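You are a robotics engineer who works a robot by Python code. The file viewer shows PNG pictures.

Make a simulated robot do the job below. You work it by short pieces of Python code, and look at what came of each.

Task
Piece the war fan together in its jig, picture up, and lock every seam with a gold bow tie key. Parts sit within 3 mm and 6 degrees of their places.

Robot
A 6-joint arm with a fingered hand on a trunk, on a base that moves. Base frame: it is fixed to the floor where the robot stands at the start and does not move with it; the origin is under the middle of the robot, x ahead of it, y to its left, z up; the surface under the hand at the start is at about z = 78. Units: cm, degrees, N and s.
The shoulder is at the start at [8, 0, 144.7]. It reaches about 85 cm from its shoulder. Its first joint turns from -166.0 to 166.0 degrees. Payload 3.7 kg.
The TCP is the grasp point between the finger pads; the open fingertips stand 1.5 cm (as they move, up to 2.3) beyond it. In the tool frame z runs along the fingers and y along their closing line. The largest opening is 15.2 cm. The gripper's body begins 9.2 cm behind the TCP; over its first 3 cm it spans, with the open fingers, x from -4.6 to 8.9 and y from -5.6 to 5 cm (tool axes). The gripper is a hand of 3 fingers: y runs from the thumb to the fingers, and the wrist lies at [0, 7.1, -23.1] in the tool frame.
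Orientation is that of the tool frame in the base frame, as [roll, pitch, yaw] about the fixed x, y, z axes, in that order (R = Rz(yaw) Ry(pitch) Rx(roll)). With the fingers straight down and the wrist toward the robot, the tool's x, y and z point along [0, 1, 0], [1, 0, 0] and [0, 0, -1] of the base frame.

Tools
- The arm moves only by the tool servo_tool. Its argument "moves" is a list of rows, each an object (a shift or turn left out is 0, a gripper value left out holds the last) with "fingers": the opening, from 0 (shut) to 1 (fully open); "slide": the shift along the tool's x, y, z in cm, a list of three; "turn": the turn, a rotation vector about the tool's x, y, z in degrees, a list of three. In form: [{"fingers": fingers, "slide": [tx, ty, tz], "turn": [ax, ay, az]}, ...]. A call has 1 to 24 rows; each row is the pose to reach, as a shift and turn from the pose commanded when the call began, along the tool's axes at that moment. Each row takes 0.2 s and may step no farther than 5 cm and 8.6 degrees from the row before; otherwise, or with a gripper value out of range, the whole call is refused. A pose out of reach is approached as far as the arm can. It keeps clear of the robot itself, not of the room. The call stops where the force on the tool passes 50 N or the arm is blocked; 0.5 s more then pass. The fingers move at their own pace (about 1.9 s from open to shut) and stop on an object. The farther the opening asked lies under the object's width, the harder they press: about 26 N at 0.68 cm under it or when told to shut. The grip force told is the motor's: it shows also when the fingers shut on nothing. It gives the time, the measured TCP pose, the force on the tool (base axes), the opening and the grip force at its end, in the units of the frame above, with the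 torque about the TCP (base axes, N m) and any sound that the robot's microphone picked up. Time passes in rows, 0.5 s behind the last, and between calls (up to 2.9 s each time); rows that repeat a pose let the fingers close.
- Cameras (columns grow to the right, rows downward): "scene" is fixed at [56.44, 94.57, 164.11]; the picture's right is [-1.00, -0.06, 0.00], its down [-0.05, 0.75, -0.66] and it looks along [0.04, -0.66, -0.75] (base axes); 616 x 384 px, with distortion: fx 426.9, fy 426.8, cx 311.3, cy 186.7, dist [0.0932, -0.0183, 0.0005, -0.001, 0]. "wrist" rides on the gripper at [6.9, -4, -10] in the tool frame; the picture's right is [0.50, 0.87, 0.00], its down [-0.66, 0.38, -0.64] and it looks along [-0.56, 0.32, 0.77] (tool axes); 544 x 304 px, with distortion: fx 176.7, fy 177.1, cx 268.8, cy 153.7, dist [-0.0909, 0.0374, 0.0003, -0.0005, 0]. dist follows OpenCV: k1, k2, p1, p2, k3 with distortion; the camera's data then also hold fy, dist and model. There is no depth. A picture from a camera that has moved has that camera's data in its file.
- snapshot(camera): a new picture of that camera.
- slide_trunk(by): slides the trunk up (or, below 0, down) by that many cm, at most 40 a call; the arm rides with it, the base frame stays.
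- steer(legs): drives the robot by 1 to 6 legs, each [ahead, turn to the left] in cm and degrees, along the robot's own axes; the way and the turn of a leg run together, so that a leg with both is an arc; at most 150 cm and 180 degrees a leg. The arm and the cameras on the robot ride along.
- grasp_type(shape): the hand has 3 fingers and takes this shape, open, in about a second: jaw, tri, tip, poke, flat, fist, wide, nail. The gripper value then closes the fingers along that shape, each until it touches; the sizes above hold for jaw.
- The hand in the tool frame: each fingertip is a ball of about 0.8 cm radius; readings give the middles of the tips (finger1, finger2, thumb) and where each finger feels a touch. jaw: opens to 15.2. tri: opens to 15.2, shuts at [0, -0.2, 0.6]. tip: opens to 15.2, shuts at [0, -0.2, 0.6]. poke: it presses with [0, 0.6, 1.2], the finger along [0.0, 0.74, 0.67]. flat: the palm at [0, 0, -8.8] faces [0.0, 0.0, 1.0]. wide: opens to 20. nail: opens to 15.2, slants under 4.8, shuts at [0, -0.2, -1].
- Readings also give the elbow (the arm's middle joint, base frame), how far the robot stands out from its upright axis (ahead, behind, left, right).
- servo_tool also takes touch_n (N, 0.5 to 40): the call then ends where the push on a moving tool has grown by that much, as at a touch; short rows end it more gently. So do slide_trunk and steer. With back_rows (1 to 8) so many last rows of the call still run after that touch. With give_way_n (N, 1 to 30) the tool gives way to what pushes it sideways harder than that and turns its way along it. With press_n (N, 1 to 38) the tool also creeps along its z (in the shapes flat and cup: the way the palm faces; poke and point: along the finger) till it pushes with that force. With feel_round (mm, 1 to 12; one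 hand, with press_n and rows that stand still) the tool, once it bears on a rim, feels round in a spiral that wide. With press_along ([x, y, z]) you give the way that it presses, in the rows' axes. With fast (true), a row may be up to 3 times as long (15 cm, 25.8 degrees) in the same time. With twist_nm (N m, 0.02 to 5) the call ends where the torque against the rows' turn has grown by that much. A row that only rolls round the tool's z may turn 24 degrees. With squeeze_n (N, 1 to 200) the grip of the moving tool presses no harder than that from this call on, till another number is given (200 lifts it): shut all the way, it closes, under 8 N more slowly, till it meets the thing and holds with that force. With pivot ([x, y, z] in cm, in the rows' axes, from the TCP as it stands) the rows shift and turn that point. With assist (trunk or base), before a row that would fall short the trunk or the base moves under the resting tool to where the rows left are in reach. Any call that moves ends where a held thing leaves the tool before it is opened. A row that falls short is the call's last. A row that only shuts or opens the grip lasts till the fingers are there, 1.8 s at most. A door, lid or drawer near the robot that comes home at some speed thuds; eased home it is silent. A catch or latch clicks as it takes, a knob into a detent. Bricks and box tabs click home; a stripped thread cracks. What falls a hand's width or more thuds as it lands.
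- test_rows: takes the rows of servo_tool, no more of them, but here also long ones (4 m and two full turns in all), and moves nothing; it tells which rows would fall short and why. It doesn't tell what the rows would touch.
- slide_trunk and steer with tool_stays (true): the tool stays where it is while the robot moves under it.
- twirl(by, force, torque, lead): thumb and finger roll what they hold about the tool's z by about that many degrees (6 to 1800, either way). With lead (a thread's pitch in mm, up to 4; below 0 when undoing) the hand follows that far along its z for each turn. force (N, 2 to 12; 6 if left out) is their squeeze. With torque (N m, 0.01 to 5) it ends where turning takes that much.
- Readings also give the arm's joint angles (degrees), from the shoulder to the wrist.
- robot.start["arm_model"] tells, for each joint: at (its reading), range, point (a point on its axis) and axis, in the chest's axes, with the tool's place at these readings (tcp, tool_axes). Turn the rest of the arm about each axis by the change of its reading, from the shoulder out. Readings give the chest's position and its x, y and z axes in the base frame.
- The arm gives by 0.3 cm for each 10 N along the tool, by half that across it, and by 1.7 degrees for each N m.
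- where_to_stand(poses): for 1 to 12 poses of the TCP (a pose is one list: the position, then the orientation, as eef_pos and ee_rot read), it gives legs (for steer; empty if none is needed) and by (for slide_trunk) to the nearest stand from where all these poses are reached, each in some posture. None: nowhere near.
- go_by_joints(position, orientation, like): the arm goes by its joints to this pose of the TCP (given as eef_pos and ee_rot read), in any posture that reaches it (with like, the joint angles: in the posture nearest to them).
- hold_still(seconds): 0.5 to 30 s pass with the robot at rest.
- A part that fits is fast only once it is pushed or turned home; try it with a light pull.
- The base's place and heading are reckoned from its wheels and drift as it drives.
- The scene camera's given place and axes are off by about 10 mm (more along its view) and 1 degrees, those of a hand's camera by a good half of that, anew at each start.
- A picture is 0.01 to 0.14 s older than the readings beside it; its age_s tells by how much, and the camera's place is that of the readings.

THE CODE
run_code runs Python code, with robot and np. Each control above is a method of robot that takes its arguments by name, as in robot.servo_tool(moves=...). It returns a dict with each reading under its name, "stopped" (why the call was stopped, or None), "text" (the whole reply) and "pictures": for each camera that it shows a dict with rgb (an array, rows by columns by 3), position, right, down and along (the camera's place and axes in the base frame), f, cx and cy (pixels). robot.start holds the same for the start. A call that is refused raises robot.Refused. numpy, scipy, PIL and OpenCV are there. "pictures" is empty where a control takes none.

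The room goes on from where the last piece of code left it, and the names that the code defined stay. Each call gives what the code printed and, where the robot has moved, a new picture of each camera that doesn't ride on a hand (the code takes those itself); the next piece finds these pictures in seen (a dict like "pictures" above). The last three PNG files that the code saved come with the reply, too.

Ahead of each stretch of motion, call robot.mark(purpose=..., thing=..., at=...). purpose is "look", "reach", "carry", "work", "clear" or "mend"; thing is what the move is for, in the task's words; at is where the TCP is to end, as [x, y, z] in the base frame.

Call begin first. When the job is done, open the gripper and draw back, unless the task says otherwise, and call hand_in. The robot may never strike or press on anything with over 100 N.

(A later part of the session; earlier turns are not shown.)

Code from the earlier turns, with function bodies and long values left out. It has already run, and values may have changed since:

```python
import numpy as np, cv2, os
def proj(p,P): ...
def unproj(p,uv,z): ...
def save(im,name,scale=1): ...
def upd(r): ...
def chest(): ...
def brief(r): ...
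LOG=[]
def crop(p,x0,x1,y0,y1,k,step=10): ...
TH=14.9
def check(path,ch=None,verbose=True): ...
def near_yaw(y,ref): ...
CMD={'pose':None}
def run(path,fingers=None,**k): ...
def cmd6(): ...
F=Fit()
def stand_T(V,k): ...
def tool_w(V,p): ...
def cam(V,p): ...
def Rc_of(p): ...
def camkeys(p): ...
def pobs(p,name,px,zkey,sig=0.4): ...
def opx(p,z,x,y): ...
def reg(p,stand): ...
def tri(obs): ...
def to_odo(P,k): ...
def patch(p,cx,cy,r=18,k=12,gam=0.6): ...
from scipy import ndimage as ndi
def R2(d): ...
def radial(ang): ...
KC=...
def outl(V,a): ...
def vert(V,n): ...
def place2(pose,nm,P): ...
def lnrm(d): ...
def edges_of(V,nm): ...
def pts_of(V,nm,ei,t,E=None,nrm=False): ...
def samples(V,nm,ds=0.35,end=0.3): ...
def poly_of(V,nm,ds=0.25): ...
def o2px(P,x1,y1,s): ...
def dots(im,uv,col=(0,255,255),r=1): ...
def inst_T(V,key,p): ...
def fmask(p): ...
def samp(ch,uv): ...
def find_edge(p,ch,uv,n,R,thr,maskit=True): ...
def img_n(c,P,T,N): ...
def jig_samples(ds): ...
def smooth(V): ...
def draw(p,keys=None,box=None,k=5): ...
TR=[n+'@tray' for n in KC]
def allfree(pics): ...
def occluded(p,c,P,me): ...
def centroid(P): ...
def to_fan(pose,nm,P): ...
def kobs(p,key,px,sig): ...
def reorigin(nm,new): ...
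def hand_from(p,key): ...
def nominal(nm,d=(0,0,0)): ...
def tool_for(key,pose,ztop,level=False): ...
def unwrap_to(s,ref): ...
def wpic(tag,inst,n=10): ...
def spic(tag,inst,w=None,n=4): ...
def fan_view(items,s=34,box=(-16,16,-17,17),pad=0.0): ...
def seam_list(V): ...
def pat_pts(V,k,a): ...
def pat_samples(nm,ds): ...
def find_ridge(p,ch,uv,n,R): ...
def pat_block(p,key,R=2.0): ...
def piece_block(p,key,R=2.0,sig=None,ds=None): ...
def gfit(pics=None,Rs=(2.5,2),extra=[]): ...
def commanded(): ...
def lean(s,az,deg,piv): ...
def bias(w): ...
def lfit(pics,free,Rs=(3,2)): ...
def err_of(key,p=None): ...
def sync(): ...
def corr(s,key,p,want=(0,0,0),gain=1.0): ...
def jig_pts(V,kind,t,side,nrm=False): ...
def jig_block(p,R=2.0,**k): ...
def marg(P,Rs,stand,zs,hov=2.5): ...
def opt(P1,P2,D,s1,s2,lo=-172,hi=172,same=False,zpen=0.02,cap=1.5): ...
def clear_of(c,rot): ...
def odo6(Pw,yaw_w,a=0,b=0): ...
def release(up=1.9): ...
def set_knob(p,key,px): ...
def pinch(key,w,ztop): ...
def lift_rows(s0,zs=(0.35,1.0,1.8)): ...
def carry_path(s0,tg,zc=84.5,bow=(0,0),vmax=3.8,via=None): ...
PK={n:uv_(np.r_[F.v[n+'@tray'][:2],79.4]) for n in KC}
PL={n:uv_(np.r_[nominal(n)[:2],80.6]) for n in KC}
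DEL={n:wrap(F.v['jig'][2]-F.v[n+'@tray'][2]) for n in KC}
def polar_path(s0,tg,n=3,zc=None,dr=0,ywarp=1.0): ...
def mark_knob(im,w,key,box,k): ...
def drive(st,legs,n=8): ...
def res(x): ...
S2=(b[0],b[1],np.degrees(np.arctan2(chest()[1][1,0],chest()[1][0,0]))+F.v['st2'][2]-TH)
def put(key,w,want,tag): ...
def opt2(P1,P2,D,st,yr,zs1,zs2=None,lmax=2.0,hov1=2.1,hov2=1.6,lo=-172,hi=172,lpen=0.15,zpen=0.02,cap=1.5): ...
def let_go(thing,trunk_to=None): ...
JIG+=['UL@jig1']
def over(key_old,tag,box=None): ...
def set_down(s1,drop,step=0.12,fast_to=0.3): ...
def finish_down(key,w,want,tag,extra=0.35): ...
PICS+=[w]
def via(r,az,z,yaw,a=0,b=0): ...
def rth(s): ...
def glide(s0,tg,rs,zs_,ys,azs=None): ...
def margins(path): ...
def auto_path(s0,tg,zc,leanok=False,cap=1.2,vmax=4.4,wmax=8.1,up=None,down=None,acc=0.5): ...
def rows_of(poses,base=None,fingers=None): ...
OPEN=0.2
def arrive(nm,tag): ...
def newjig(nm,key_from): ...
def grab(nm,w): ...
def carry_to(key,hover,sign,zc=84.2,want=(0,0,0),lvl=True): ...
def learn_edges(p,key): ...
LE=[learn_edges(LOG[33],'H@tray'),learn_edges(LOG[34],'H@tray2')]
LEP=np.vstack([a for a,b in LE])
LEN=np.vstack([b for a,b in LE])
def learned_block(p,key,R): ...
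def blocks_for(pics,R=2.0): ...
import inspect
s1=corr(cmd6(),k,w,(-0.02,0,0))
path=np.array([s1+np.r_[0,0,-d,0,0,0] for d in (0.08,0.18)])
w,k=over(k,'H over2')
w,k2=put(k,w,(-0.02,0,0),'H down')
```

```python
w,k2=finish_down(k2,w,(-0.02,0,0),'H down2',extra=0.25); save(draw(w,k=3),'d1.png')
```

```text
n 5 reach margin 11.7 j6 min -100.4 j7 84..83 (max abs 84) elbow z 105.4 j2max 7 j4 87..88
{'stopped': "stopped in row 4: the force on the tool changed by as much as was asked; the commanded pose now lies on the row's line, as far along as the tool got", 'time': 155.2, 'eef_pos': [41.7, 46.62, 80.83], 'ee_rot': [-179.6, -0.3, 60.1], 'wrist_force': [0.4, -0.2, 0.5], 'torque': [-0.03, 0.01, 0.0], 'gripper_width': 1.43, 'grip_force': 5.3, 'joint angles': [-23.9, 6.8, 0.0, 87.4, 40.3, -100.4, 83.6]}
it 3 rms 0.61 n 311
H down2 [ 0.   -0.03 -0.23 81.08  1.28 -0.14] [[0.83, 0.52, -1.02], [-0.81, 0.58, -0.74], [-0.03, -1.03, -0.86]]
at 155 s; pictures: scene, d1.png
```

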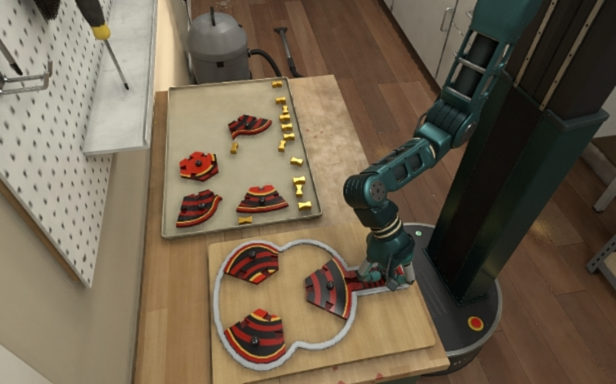

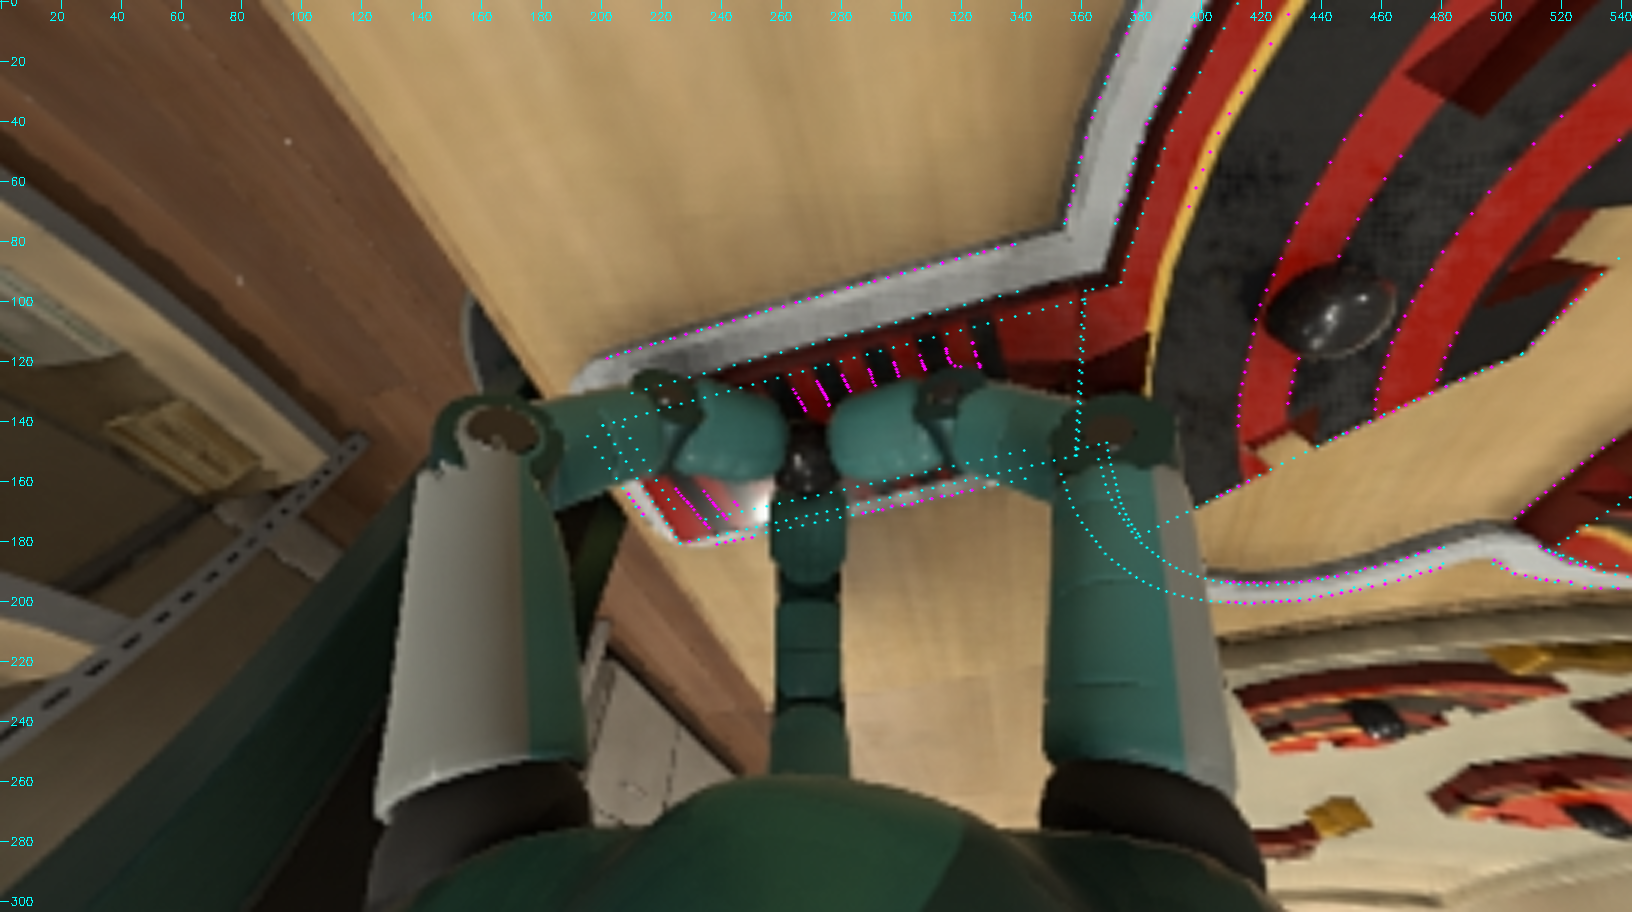

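```python
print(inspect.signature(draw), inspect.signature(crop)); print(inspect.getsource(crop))
import cv2
im=w['rgb']
a=cv2.resize(im[105:200,180:275],None,fx=9,fy=9,interpolation=cv2.INTER_CUBIC); b=cv2.resize(im[70:165,305:400],None,fx=9,fy=9,interpolation=cv2.INTER_CUBIC)
g=lambda x:(255*(x/255.)**0.6).astype(np.uint8)
save(g(np.hstack([a,b])),'d1.png')
s=robot.snapshot(camera='scene')['pictures']['scene']
save(g(cv2.resize(s['rgb'][245:315,325:440],None,fx=12,fy=12,interpolation=cv2.INTER_CUBIC)),'d2.png')
F.show(k2,w['id']); print({kk:np.round(v,2) for kk,v in F.v.items() if not ('@' in kk or kk[0] in 'ws' and kk[1:].isdigit())})
```

```text
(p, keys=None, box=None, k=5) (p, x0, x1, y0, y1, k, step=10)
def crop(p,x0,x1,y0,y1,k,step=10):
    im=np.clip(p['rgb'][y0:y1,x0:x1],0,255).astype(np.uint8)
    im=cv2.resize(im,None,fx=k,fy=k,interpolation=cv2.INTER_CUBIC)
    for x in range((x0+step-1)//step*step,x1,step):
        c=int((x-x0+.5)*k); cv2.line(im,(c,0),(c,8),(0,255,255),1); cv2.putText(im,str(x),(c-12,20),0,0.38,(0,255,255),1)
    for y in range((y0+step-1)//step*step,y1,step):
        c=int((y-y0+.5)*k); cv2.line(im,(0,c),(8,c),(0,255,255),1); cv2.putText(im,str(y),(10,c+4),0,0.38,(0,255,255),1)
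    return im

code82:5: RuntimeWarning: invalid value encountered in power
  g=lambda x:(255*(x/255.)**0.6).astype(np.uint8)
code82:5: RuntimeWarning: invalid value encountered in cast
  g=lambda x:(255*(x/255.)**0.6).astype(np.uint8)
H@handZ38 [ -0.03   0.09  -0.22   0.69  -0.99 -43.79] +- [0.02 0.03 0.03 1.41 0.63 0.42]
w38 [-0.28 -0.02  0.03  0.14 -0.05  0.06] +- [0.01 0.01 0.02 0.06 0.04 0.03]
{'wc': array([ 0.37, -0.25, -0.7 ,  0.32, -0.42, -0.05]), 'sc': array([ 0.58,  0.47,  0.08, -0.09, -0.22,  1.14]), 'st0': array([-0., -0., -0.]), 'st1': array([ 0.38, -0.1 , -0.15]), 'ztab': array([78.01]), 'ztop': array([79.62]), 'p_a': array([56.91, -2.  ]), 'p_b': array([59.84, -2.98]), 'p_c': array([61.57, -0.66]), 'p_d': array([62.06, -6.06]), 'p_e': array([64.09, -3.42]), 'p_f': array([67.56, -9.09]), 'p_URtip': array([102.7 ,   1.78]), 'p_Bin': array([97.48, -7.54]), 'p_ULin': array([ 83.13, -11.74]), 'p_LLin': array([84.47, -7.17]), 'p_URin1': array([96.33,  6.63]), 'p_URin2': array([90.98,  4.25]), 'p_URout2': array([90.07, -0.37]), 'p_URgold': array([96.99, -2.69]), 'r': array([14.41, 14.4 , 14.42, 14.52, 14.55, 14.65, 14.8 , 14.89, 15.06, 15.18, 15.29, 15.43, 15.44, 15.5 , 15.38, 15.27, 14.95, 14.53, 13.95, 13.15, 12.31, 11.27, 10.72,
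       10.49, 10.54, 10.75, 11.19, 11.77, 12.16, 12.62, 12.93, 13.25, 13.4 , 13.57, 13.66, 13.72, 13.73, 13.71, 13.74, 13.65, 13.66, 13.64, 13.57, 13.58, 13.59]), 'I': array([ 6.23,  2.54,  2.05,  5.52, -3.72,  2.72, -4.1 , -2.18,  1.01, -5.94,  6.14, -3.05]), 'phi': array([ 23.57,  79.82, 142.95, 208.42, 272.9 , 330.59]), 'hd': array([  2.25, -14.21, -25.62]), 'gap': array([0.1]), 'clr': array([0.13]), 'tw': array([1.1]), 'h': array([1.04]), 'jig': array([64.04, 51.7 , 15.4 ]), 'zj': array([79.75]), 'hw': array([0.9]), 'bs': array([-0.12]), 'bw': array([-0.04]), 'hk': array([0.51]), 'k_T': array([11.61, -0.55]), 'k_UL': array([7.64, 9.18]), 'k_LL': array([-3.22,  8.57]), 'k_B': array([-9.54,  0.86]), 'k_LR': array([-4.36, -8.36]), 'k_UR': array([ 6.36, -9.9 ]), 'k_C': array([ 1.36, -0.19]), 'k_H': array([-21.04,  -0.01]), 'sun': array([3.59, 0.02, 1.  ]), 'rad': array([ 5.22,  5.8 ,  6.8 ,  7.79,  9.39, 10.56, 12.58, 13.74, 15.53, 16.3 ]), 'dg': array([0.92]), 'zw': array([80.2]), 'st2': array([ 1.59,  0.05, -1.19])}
at 155 s; pictures: d1.png, d2.png
```

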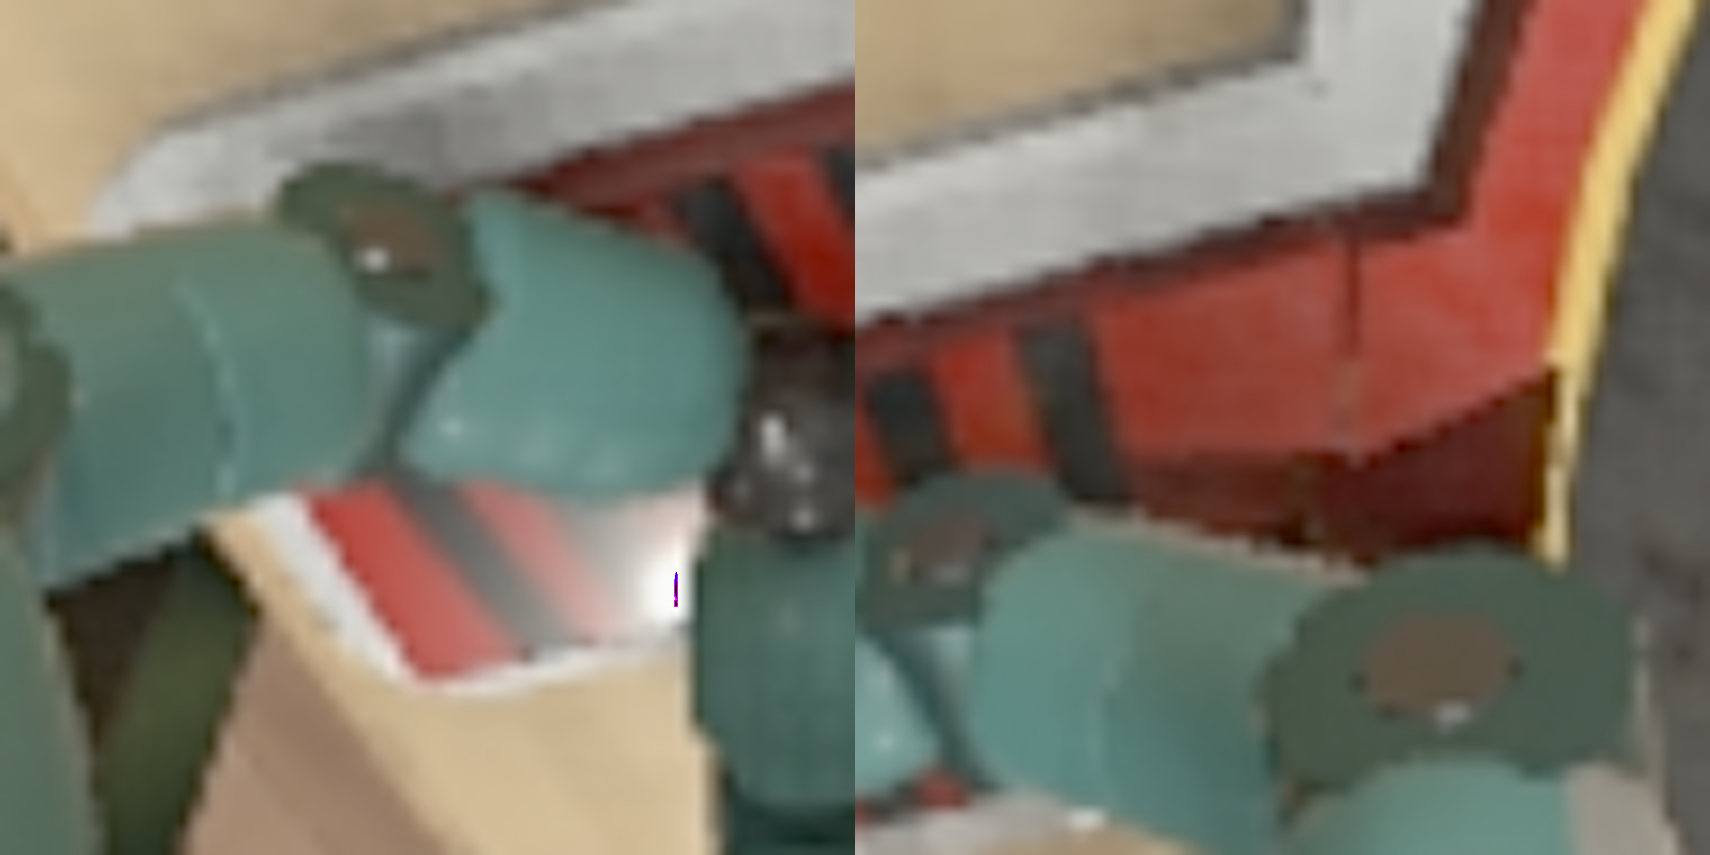

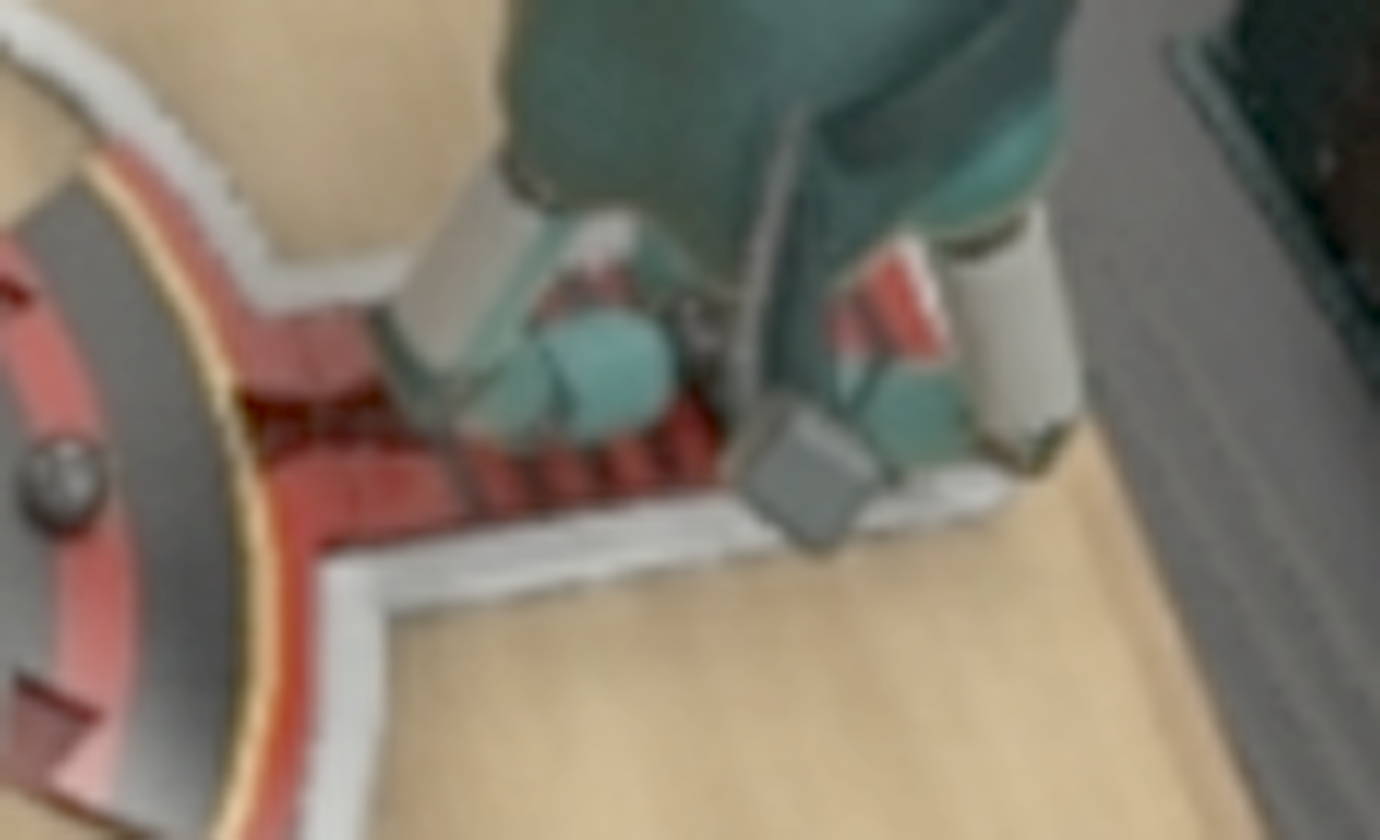

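```python
robot.mark(purpose='work',thing='fan handle',at=[41.7,46.6,80.6])
r=upd(robot.servo_tool(moves=[{'fingers':0}]*4,press_n=5)); CMD['pose']=None; brief(r); print(r['text'][:900])
k3='H@handZ%d'%len(LOG); F.add(k3,F.v[k2],[.1,.1,.1,2,2,2],over=True)
w=wpic('H press',[k3]+JIG); lfit([w],[k3]); print(err_of(k3,w)); F.show(k3,w['id']); k2=k3
im=w['rgb']
a=cv2.resize(im[105:200,180:275],None,fx=9,fy=9,interpolation=cv2.INTER_CUBIC); b=cv2.resize(im[70:165,305:400],None,fx=9,fy=9,interpolation=cv2.INTER_CUBIC)
g=lambda x:(255*(np.clip(x,0,255)/255.)**0.6).astype(np.uint8)
save(g(np.hstack([a,b])),'d1.png')
```

```text
{'stopped': None, 'time': 156.1, 'eef_pos': [41.7, 46.6, 80.81], 'ee_rot': [-179.6, -0.5, 60.1], 'wrist_force': [2.7, 0.4, 3.2], 'torque': [-0.02, 0.04, -0.02], 'gripper_width': 1.42, 'grip_force': 4.9, 'joint angles': [-23.9, 6.7, 0.0, 87.5, 40.4, -100.3, 83.5]}
time: 156.1
eef_pos: [41.7, 46.6, 80.81]
ee_rot: [-179.6, -0.5, 60.1]
wrist_force: [2.7, 0.4, 3.2]
mean force: [2.59, 0.93, 3.1]
torque: [-0.02, 0.04, -0.02]
gripper_width: 1.42
grip_force: 4.9
shape: nail
fingertips: [[1.3, 0.79, -0.95], [-1.16, 0.74, -1.03], [0.0, -1.44, -1.01]]
touch: [[0.81, 0.52, -0.95], [-0.87, 0.47, -0.71], [-0.04, -1.1, -0.63]]
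joint angles: [-23.9, 6.7, 0.0, 87.5, 40.4, -100.3, 83.5]
elbow: [30.46, 23.04, 105.4]
joints allow a turn about the tool's z of: [80.0, -30.0]
trunk travel left (down, up): [-75.0, 9.0]
robot x, y, heading: [18.26, 14.24, 24.8]
stands out: [44.6, 26.8, 30.4, 30.4]
chest position: [18.14, 14.15, 138.9]
chest axes: [[0.9092, 0.4163, -0.0002], [-0.4163, 0.9092, 0.0001], [0.0002, 0.0, 1.0]]
it 3 rms 0.64 n 308
[-0.   -0.03 -0.26 81.07  1.4  -0.44]
H@handZ39 [ -0.01   0.09  -0.24   0.94  -0.97 -43.81] +- [0.03 0.04 0.04 1.45 0.63 0.43]
w39 [-0.29 -0.03  0.02  0.15 -0.06  0.05] +- [0.01 0.01 0.02 0.06 0.04 0.03]
at 156 s; pictures: scene, d1.png
```

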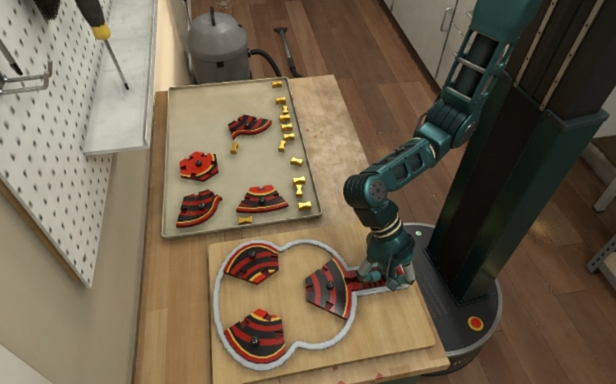

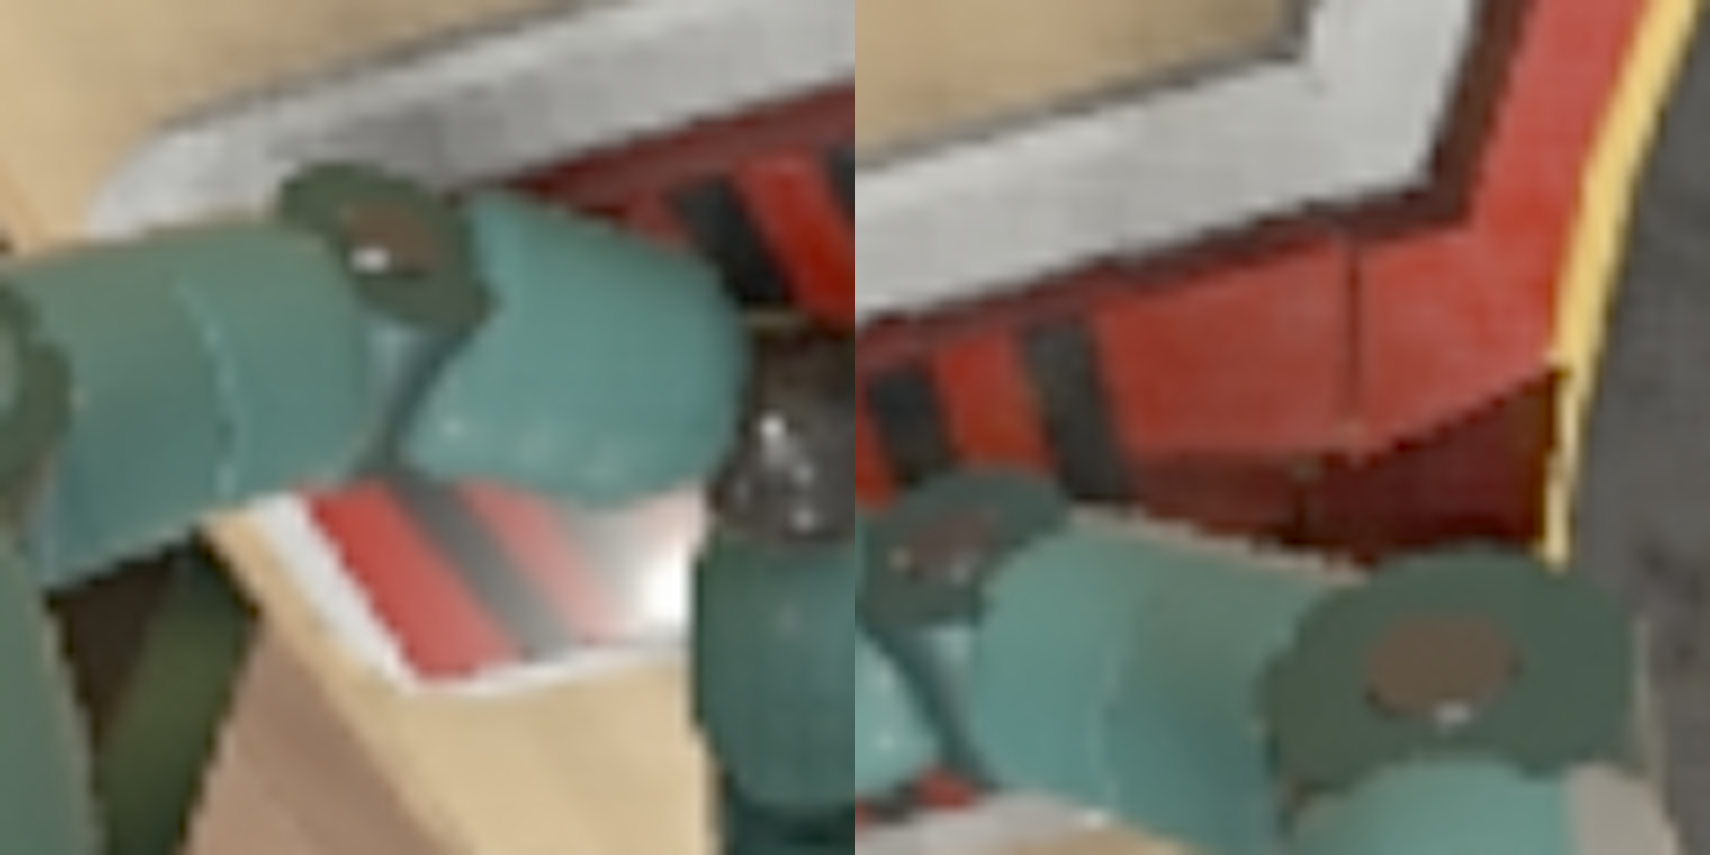

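```python
sync(); s0=cmd6(); ux=R2(F.v['jig'][2]-F.v['st2'][2])@np.array([1,0]); print(ux, s0)
path=np.array([s0+np.r_[ux*d,0,0,0,0] for d in (0.06,0.11,0.13,0.13,0.13)])
r=run(path,press_n=4); CMD['pose']=None; print(r.get('mean force'))
k3='H@handZ%d'%len(LOG); F.add(k3,F.v[k2],[.1,.1,.1,2,2,2],over=True)
w=wpic('H press2',[k3]+JIG); lfit([w],[k3]); print(err_of(k3,w)); F.show(k3,w['id']); k2=k3
im=w['rgb']
a=cv2.resize(im[105:200,180:275],None,fx=9,fy=9,interpolation=cv2.INTER_CUBIC); b=cv2.resize(im[70:165,305:400],None,fx=9,fy=9,interpolation=cv2.INTER_CUBIC)
save(g(np.hstack([a,b])),'d1.png')
```

```text
[0.9583975  0.28543691] [41.54903455 46.48550712 80.66986443 60.10174535  0.39998985  0.50000406]
{'stopped': None, 'time': 157.3, 'eef_pos': [41.77, 46.63, 80.61], 'ee_rot': [-179.7, -0.4, 60.1], 'wrist_force': [-0.5, 0.3, 4.2], 'torque': [-0.05, 0.01, 0.02], 'gripper_width': 1.41, 'grip_force': 4.8, 'joint angles': [-23.8, 6.8, 0.0, 86.6, 40.2, -99.9, 83.0]}
[-0.27, -0.01, 2.54]
it 3 rms 0.62 n 315
[ 0.05 -0.03 -0.02 80.79 -0.3  -0.55]
H@handZ40 [  0.01   0.06  -0.23  -0.37   0.04 -43.59] +- [0.03 0.05 0.04 1.55 0.83 0.65]
w40 [-0.29 -0.06 -0.04  0.18 -0.06  0.05] +- [0.01 0.01 0.02 0.06 0.04 0.03]
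at 157 s; pictures: scene, d1.png
```

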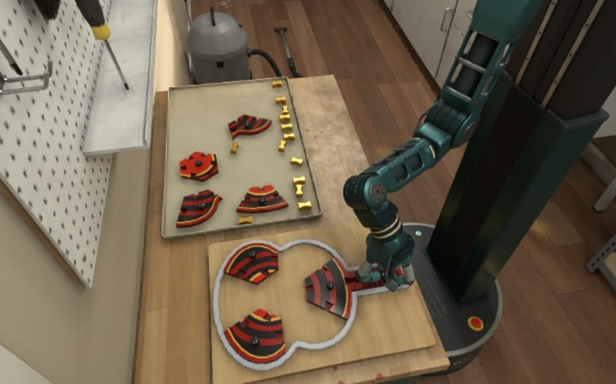

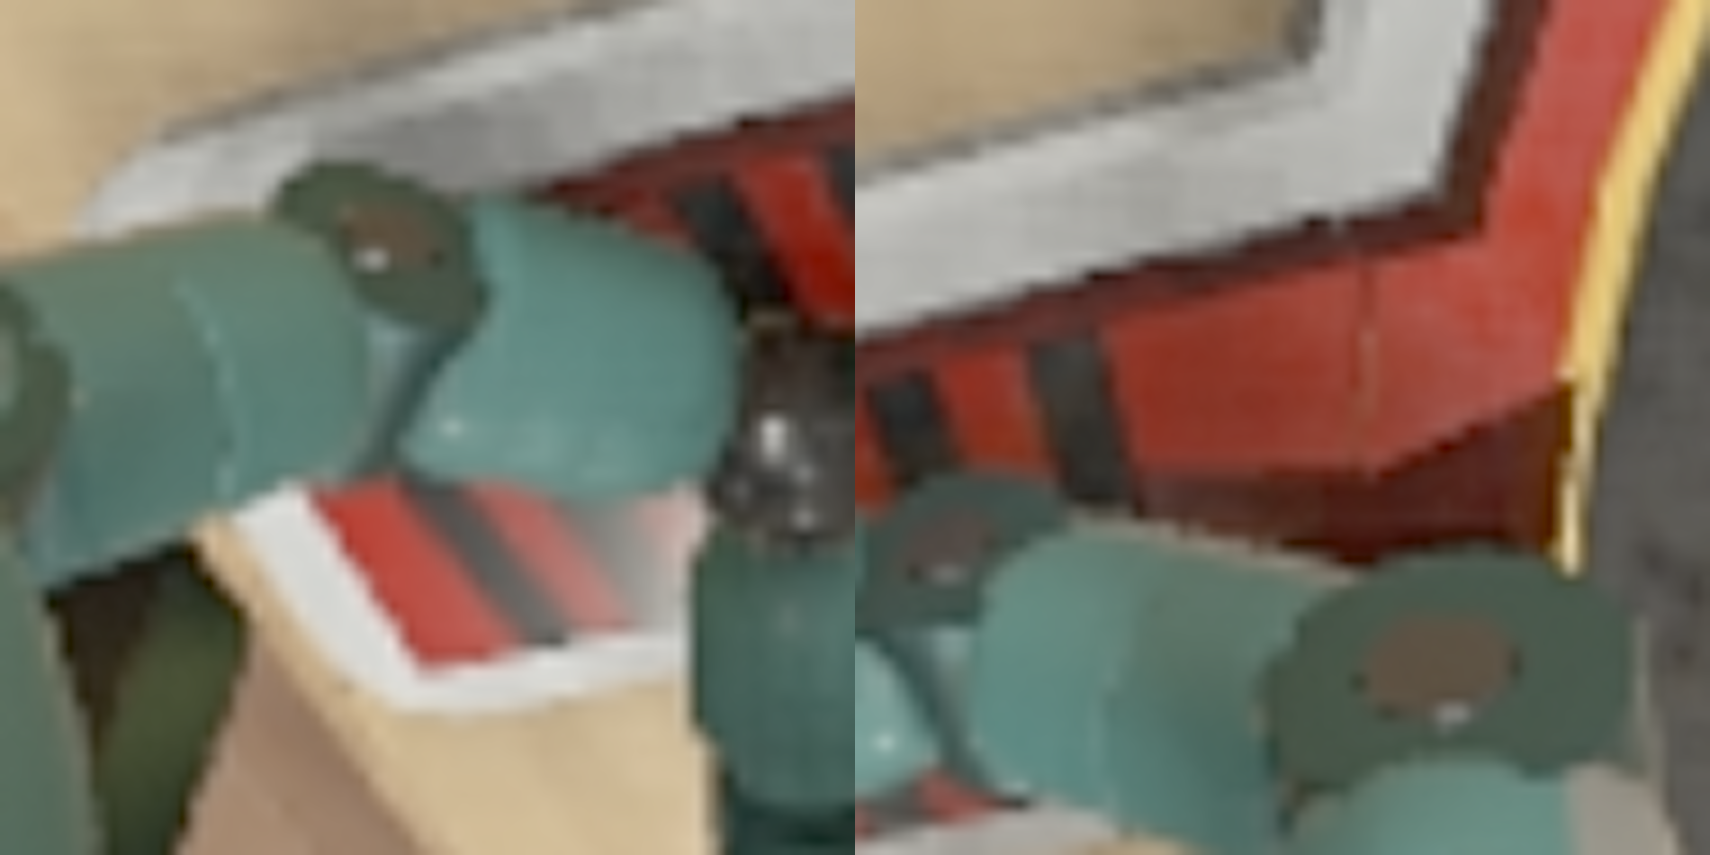

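```python
print(S2,TH)
b=opt2(PK['T'],PL['T'],DEL['T'],S2,np.arange(10,70,1.),np.arange(120,142,2),lo=0)
b=opt2(PK['T'],PL['T'],DEL['T'],S2,np.arange(10,70,1.),np.arange(120,142,2),np.arange(116,142,2),lo=0)
b=opt2(PK['T'],PL['T'],DEL['T'],S2,np.arange(10,70,1.),np.arange(120,142,1),lo=0,lmax=2.7,lpen=0.1)
print(chest())
```

```text
(np.float64(22.697423395776713), np.float64(8.583171534055595), np.float64(8.512937805716986)) 14.9
g [28.  2.  0.] z 132 132 m 0.49 j7 52>168
g [29.   0.6 -0.4] z 132 130 m 0.96 j7 53>167
g [28.   2.6  0. ] z 132 132 m 0.66 j7 52>168
(array([ 18.19,  14.02, 138.91]), array([[ 0.9092, -0.4163, -0.0003],
       [ 0.4163,  0.9092, -0.0004],
       [ 0.0004,  0.0002,  1.    ]]))
at 157 s; pictures: none, as the robot has not moved
```

```python
e=err_of(k2,w); F.add('H@jig1',nominal('H',e[:3]),[.08,.08,1.0]); newjig('H','H@jig1'); print(JIG)
def pick_path(nm,g,trunk,zc=84.0,start=None):
    """returns rows from the release pose to the hover over the knob; the trunk move comes before (up) or after (down)"""
    dz=chest()[0][2]-trunk
    sync(); s0=cmd6() if start is None else start
    K=F.v[nm+'@tray']; tg=odo6([K[0],K[1],81.5+max(dz,0)],g[0]+TH,g[1],g[2])
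    c,Rc=chest(); _,q=margins(np.array([s0,tg])); 
    # yaw change follows j7 without passing the gap
    az=rth(tg)[1]-rth(s0)[1]; est=az-(q[1,6]-q[0,6]); tg[3]=near_yaw(tg[3],s0[3]+est); print('yaw',s0[3],tg[3],'j7',q[:,6])
    return s0,tg,dz
rel=release(); s0,tg,dz=pick_path('T',(28,2,0),131.7,start=rel[-1])
path,m=auto_path(s0,tg,max(84.5,tg[2]),False,vmax=4.4); print(path.round(1))
```

```text
['jig', 'UR@jig2', 'UL@jig2', 'B@jig133', 'H@jig141']
yaw 60.10104720419694 44.088924116907165 j7 [85.89013296 57.60828874]
shape [ 3.3  4.6  3.8  3.5 -0.  -0.  -0.  -0.   0.2] worst margin 0.85
n 12 reach margin 1.6 j6 min -112.5 j7 88..58 (max abs 90) elbow z 105.7 j2max 46 j4 40..92
[[42.5 47.2 83.8 59.9  0.3  0.4]
 [44.4 48.2 86.4 59.2  0.4  0.4]
 [48.1 48.8 88.3 57.8  0.5  0.3]
 [52.3 48.1 88.6 55.9  0.7  0.3]
 [56.5 47.1 88.7 54.   0.9  0.3]
 [60.2 45.  88.7 52.2  1.1  0.2]
 [63.5 42.2 88.7 50.5  1.3  0.2]
 [66.7 39.3 88.8 48.8  1.5  0.1]
 [70.  36.6 89.4 47.4  1.6  0.1]
 [71.9 32.9 89.9 45.8  1.8  0. ]
 [71.8 29.5 89.2 44.6  1.9  0. ]
 [71.5 27.9 88.7 44.1  2.   0. ]]
at 157 s; pictures: scene
```

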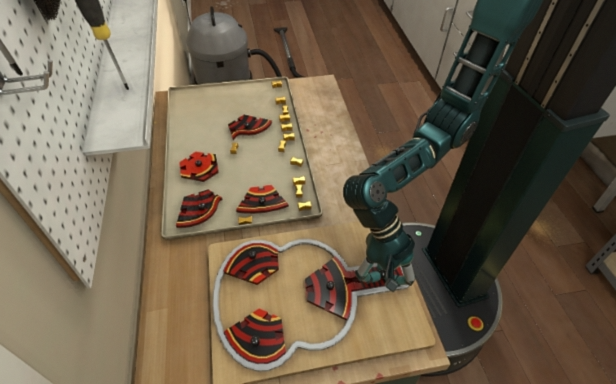

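```python
r=let_go('fan handle'); assert r['gripper_width']>2.5
robot.mark(purpose='reach',thing='top piece of the fan',at=[float(tg[0]),float(tg[1]),79.4])
r=run(path,fingers=OPEN); assert r['stopped'] is None
w=wpic('T high',TR); PICS.append(w); lfit([w],['T@tray']); F.show('T@tray',w['id']); save(draw(w,k=3),'d2.png')
r=upd(robot.slide_trunk(by=float(-dz))); CMD['pose']=None; brief(r)
w=arrive('T','T hover')
```

```text
{'stopped': None, 'time': 160.2, 'eef_pos': [41.67, 46.4, 82.25], 'ee_rot': [-179.7, -0.4, 60.1], 'wrist_force': [-0.8, -0.5, -0.1], 'torque': [0.0, 0.02, 0.0], 'gripper_width': 2.99, 'grip_force': 0.1, 'joint angles': [-23.8, 6.6, 0.0, 90.7, 40.7, -102.8, 85.6]}
{'stopped': None, 'time': 162.9, 'eef_pos': [71.47, 27.86, 88.66], 'ee_rot': [-178.0, 0.0, 44.3], 'wrist_force': [0.1, 0.1, -0.5], 'torque': [-0.02, 0.0, 0.02], 'gripper_width': 2.98, 'grip_force': 0.1, 'joint angles': [19.3, 42.9, 0.0, 44.2, 34.3, -112.4, 57.1]}
it 2 rms 0.39 n 424
T@tray [ 73.37  26.85 104.95] +- [0.02 0.02 0.12]
w41 [-0.17  0.12 -0.    0.06 -0.05 -0.02] +- [0.02 0.02 0.03 0.06 0.06 0.05]
{'stopped': None, 'time': 164.3, 'eef_pos': [71.49, 27.96, 81.51], 'ee_rot': [-178.0, 0.1, 44.3], 'wrist_force': [-0.1, 0.4, -1.0], 'torque': [-0.02, 0.0, -0.04], 'gripper_width': 2.98, 'grip_force': 0.1, 'joint angles': [19.3, 43.0, 0.0, 44.1, 34.3, -112.5, 57.2]}
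it 2 rms 0.5 n 284
T@tray [ 73.38  26.87 104.82] +- [0.02 0.02 0.14]
w42 [-0.16  0.05 -0.05 -0.03 -0.06 -0.15] +- [0.02 0.02 0.02 0.06 0.06 0.05]
it 2 rms 0.62 n 288
{'UR@jig2': array([ 0.02, -0.06,  0.15]), 'UL@jig2': array([0.05, 0.08, 0.08]), 'B@jig133': array([ 0.03,  0.03, -0.38]), 'H@jig141': array([ 0.05, -0.03, -0.02])}
knob px 270.9 138.5
at 164 s; pictures: scene, d2.png, d1.png
```

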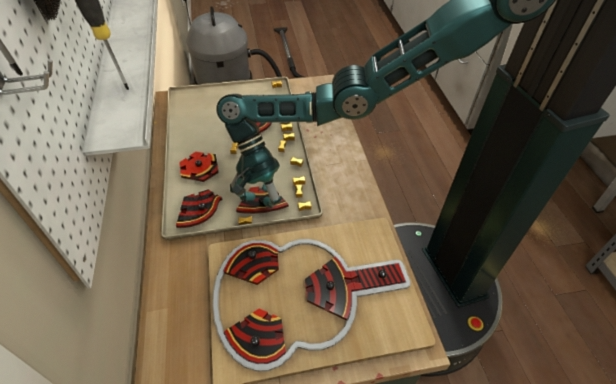

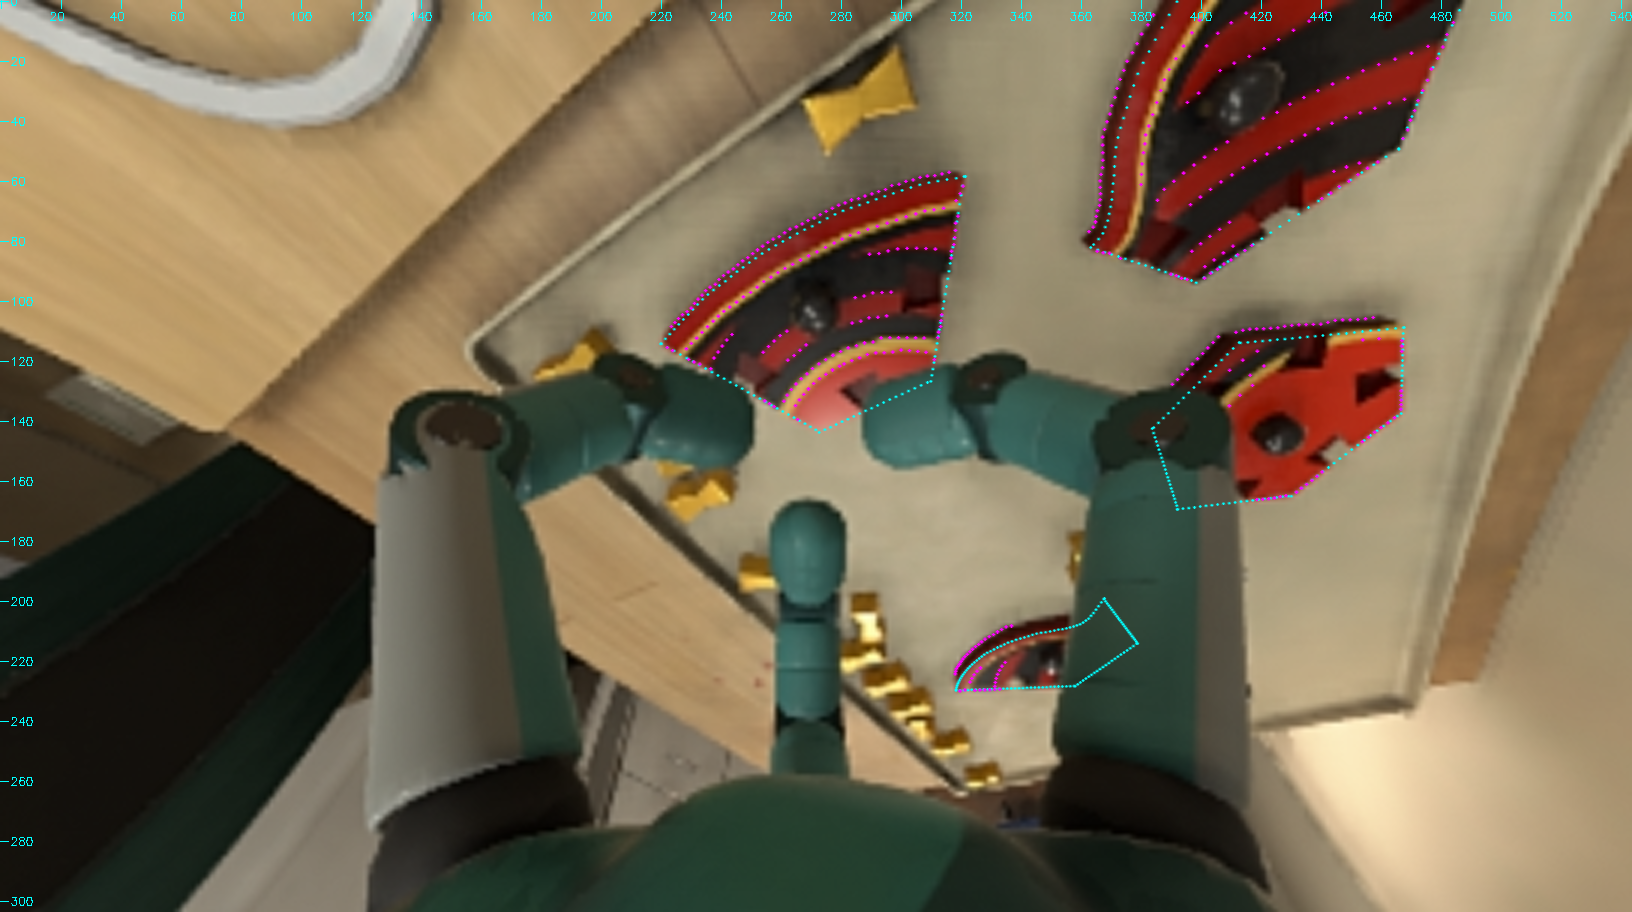

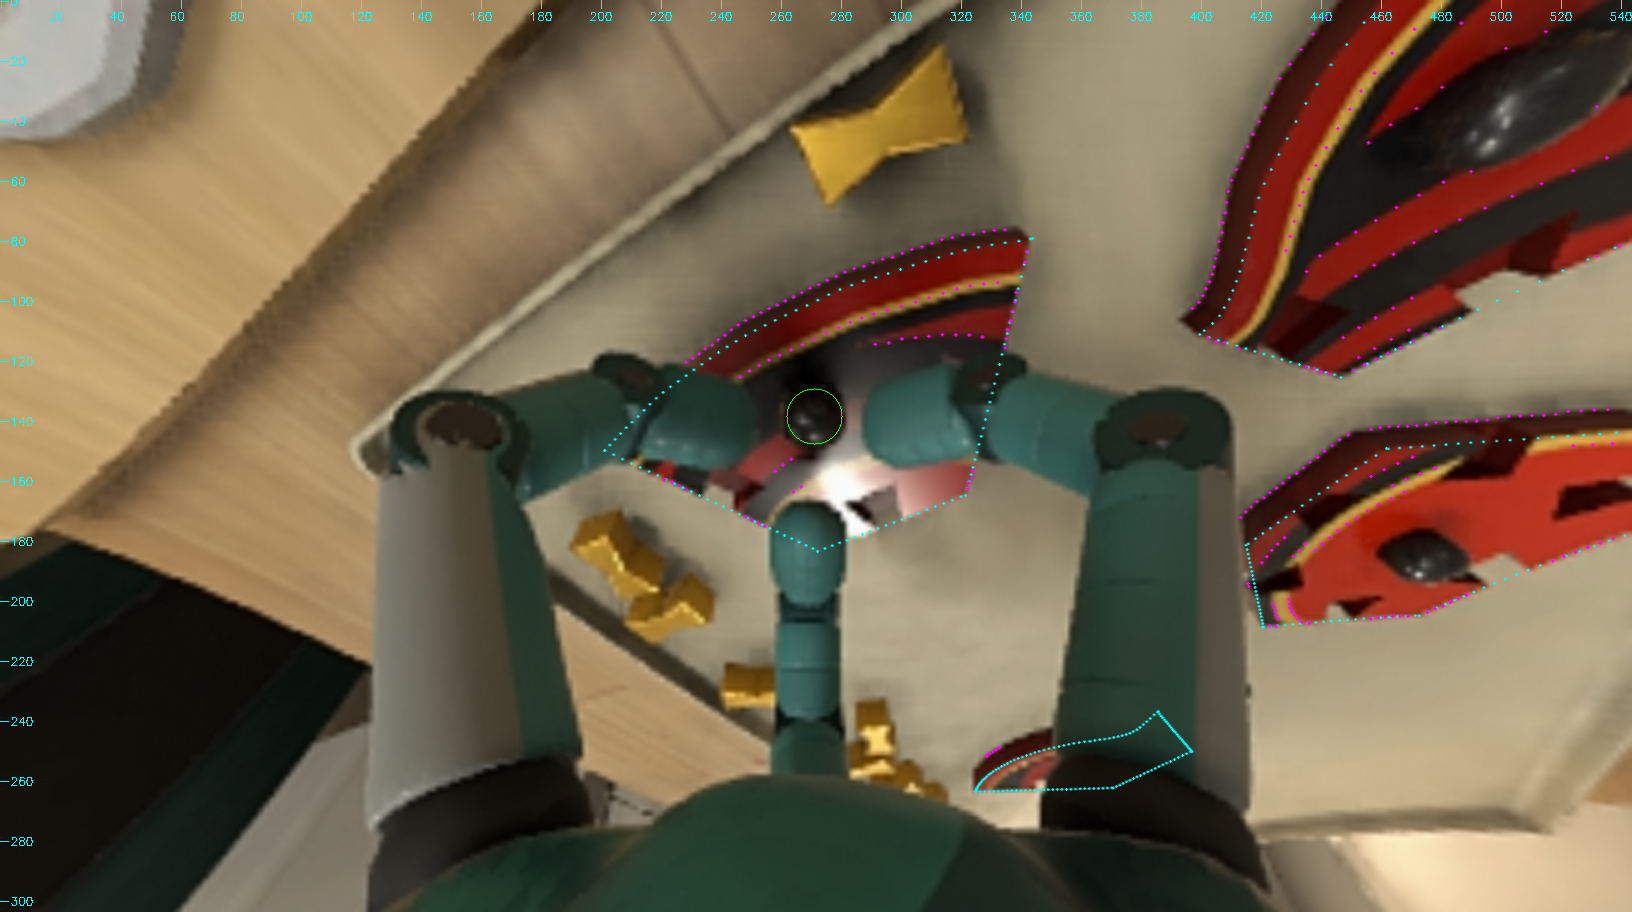

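```python
def knobview(w,key,k=16,hw=24):
    R,t=inst_T(F.v,key,w); u,v=proj(cam(F.v,w),t+[0,0,0.52]); u,v=int(u),int(v); box=(u-hw,u+hw,v-hw,v+hw)
    p=dict(rgb=255*(np.clip(w['rgb'],0,255)/255.)**0.5)
    return mark_knob(crop(p,*box,k),w,key,box,k)
save(np.hstack([knobview(w,'T@tray'),knobview(LOG[41],'T@tray')]),'d1.png')
```

```text
knob px 270.9 138.5
knob px 271.9 102.9
at 164 s; pictures: d1.png
```

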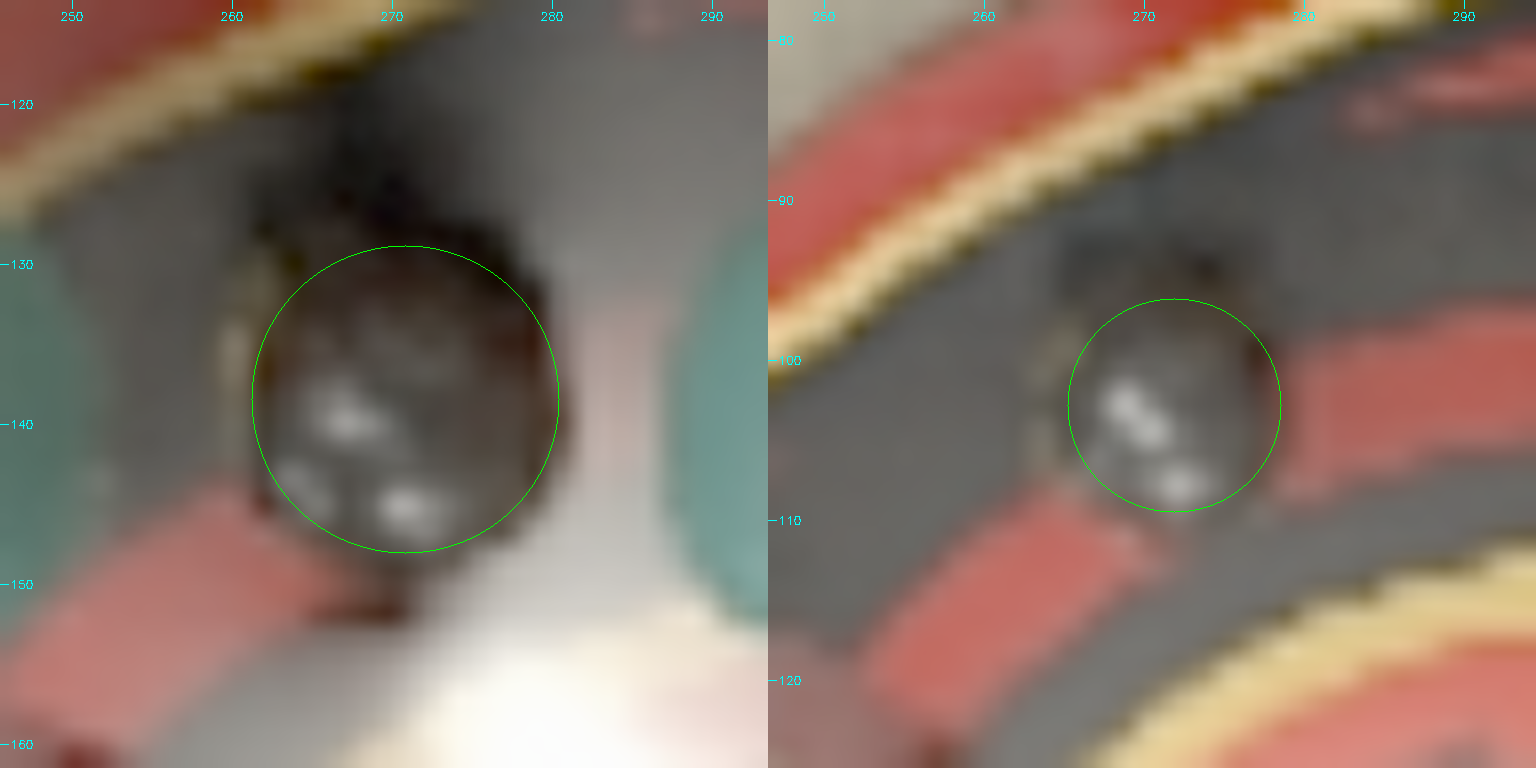

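```python
set_knob(w,'T@tray',(270.3,138.5)); good=grab('T',w)
if good:
    path,m=carry_to('T@hand',1.45,-1,zc=84.0,want=(0.0,0,0)); print(path.round(1),m)
```

```text
T knob [11.61 -0.55] -> [11.63 -0.51]
shift [ 0.12 -0.07 -1.99]
n 10 reach margin 0.8 j6 min -111.3 j7 56..52 (max abs 56) elbow z 109.4 j2max 46 j4 32..42
{'stopped': "stopped in row 9: the force on the tool changed by as much as was asked; the commanded pose now lies on the row's line, as far along as the tool got", 'time': 166.7, 'eef_pos': [71.69, 27.85, 79.53], 'ee_rot': [-178.0, 0.1, 44.3], 'wrist_force': [0.3, -1.3, 1.5], 'torque': [-0.03, 0.02, -0.01], 'gripper_width': 2.98, 'grip_force': 0.1, 'joint angles': [19.3, 45.4, 0.0, 34.9, 32.9, -106.7, 53.2]}
{'stopped': None, 'time': 169.0, 'eef_pos': [71.64, 27.93, 79.38], 'ee_rot': [-178.1, 0.0, 44.2], 'wrist_force': [-0.4, -0.8, 3.4], 'torque': [-0.03, 0.0, -0.02], 'gripper_width': 1.54, 'grip_force': 4.7, 'joint angles': [19.3, 45.6, 0.0, 34.2, 32.8, -106.3, 53.0]}
[[1.32, 0.68, -1.1], [-1.33, 0.77, -1.04], [0.0, -1.58, -1.12]] [[0.96, 0.51, -0.93], [-1.03, 0.63, -0.82], [-0.02, -0.89, -1.15]]
it 2 rms 0.57 n 264
[ 0.    0.07 -0.26 -1.92  0.04 62.  ]
grip good True
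shape [0. 0. 0. 0. 0. 0. 0. 0. 0.] worst margin 0.76
n 14 reach margin 1.2 j6 min -112.2 j7 57..170 (max abs 170) elbow z 107.8 j2max 47 j4 36..55
[[ 71.6  27.9  79.6  44.2   1.9  -0. ]
 [ 71.6  27.9  80.2  44.2   1.9  -0. ]
 [ 71.6  27.9  81.5  44.2   1.9  -0. ]
 [ 72.1  29.2  82.9  39.5   1.9  -0. ]
 [ 72.7  31.3  83.6  31.8   1.9  -0. ]
 [ 73.2  33.5  83.8  24.    1.9  -0. ]
 [ 73.7  35.8  84.   16.3   1.9  -0. ]
 [ 73.9  38.1  84.    8.6   1.9  -0. ]
 [ 74.1  40.4  84.    0.9   1.9  -0. ]
 [ 74.2  42.8  84.   -6.8   1.9  -0. ]
 [ 74.3  45.3  84.  -14.5   1.9  -0. ]
 [ 74.2  47.8  83.9 -22.2   1.9  -0. ]
 [ 73.9  50.3  83.6 -29.9   1.9  -0. ]
 [ 73.5  52.9  83.2 -37.6   1.9  -0. ]
 [ 73.2  54.6  82.4 -42.8   1.9  -0. ]
 [ 73.   55.4  82.  -45.4   1.9  -0. ]] 0.7625945796411315
at 169 s; pictures: scene, d2.png
```

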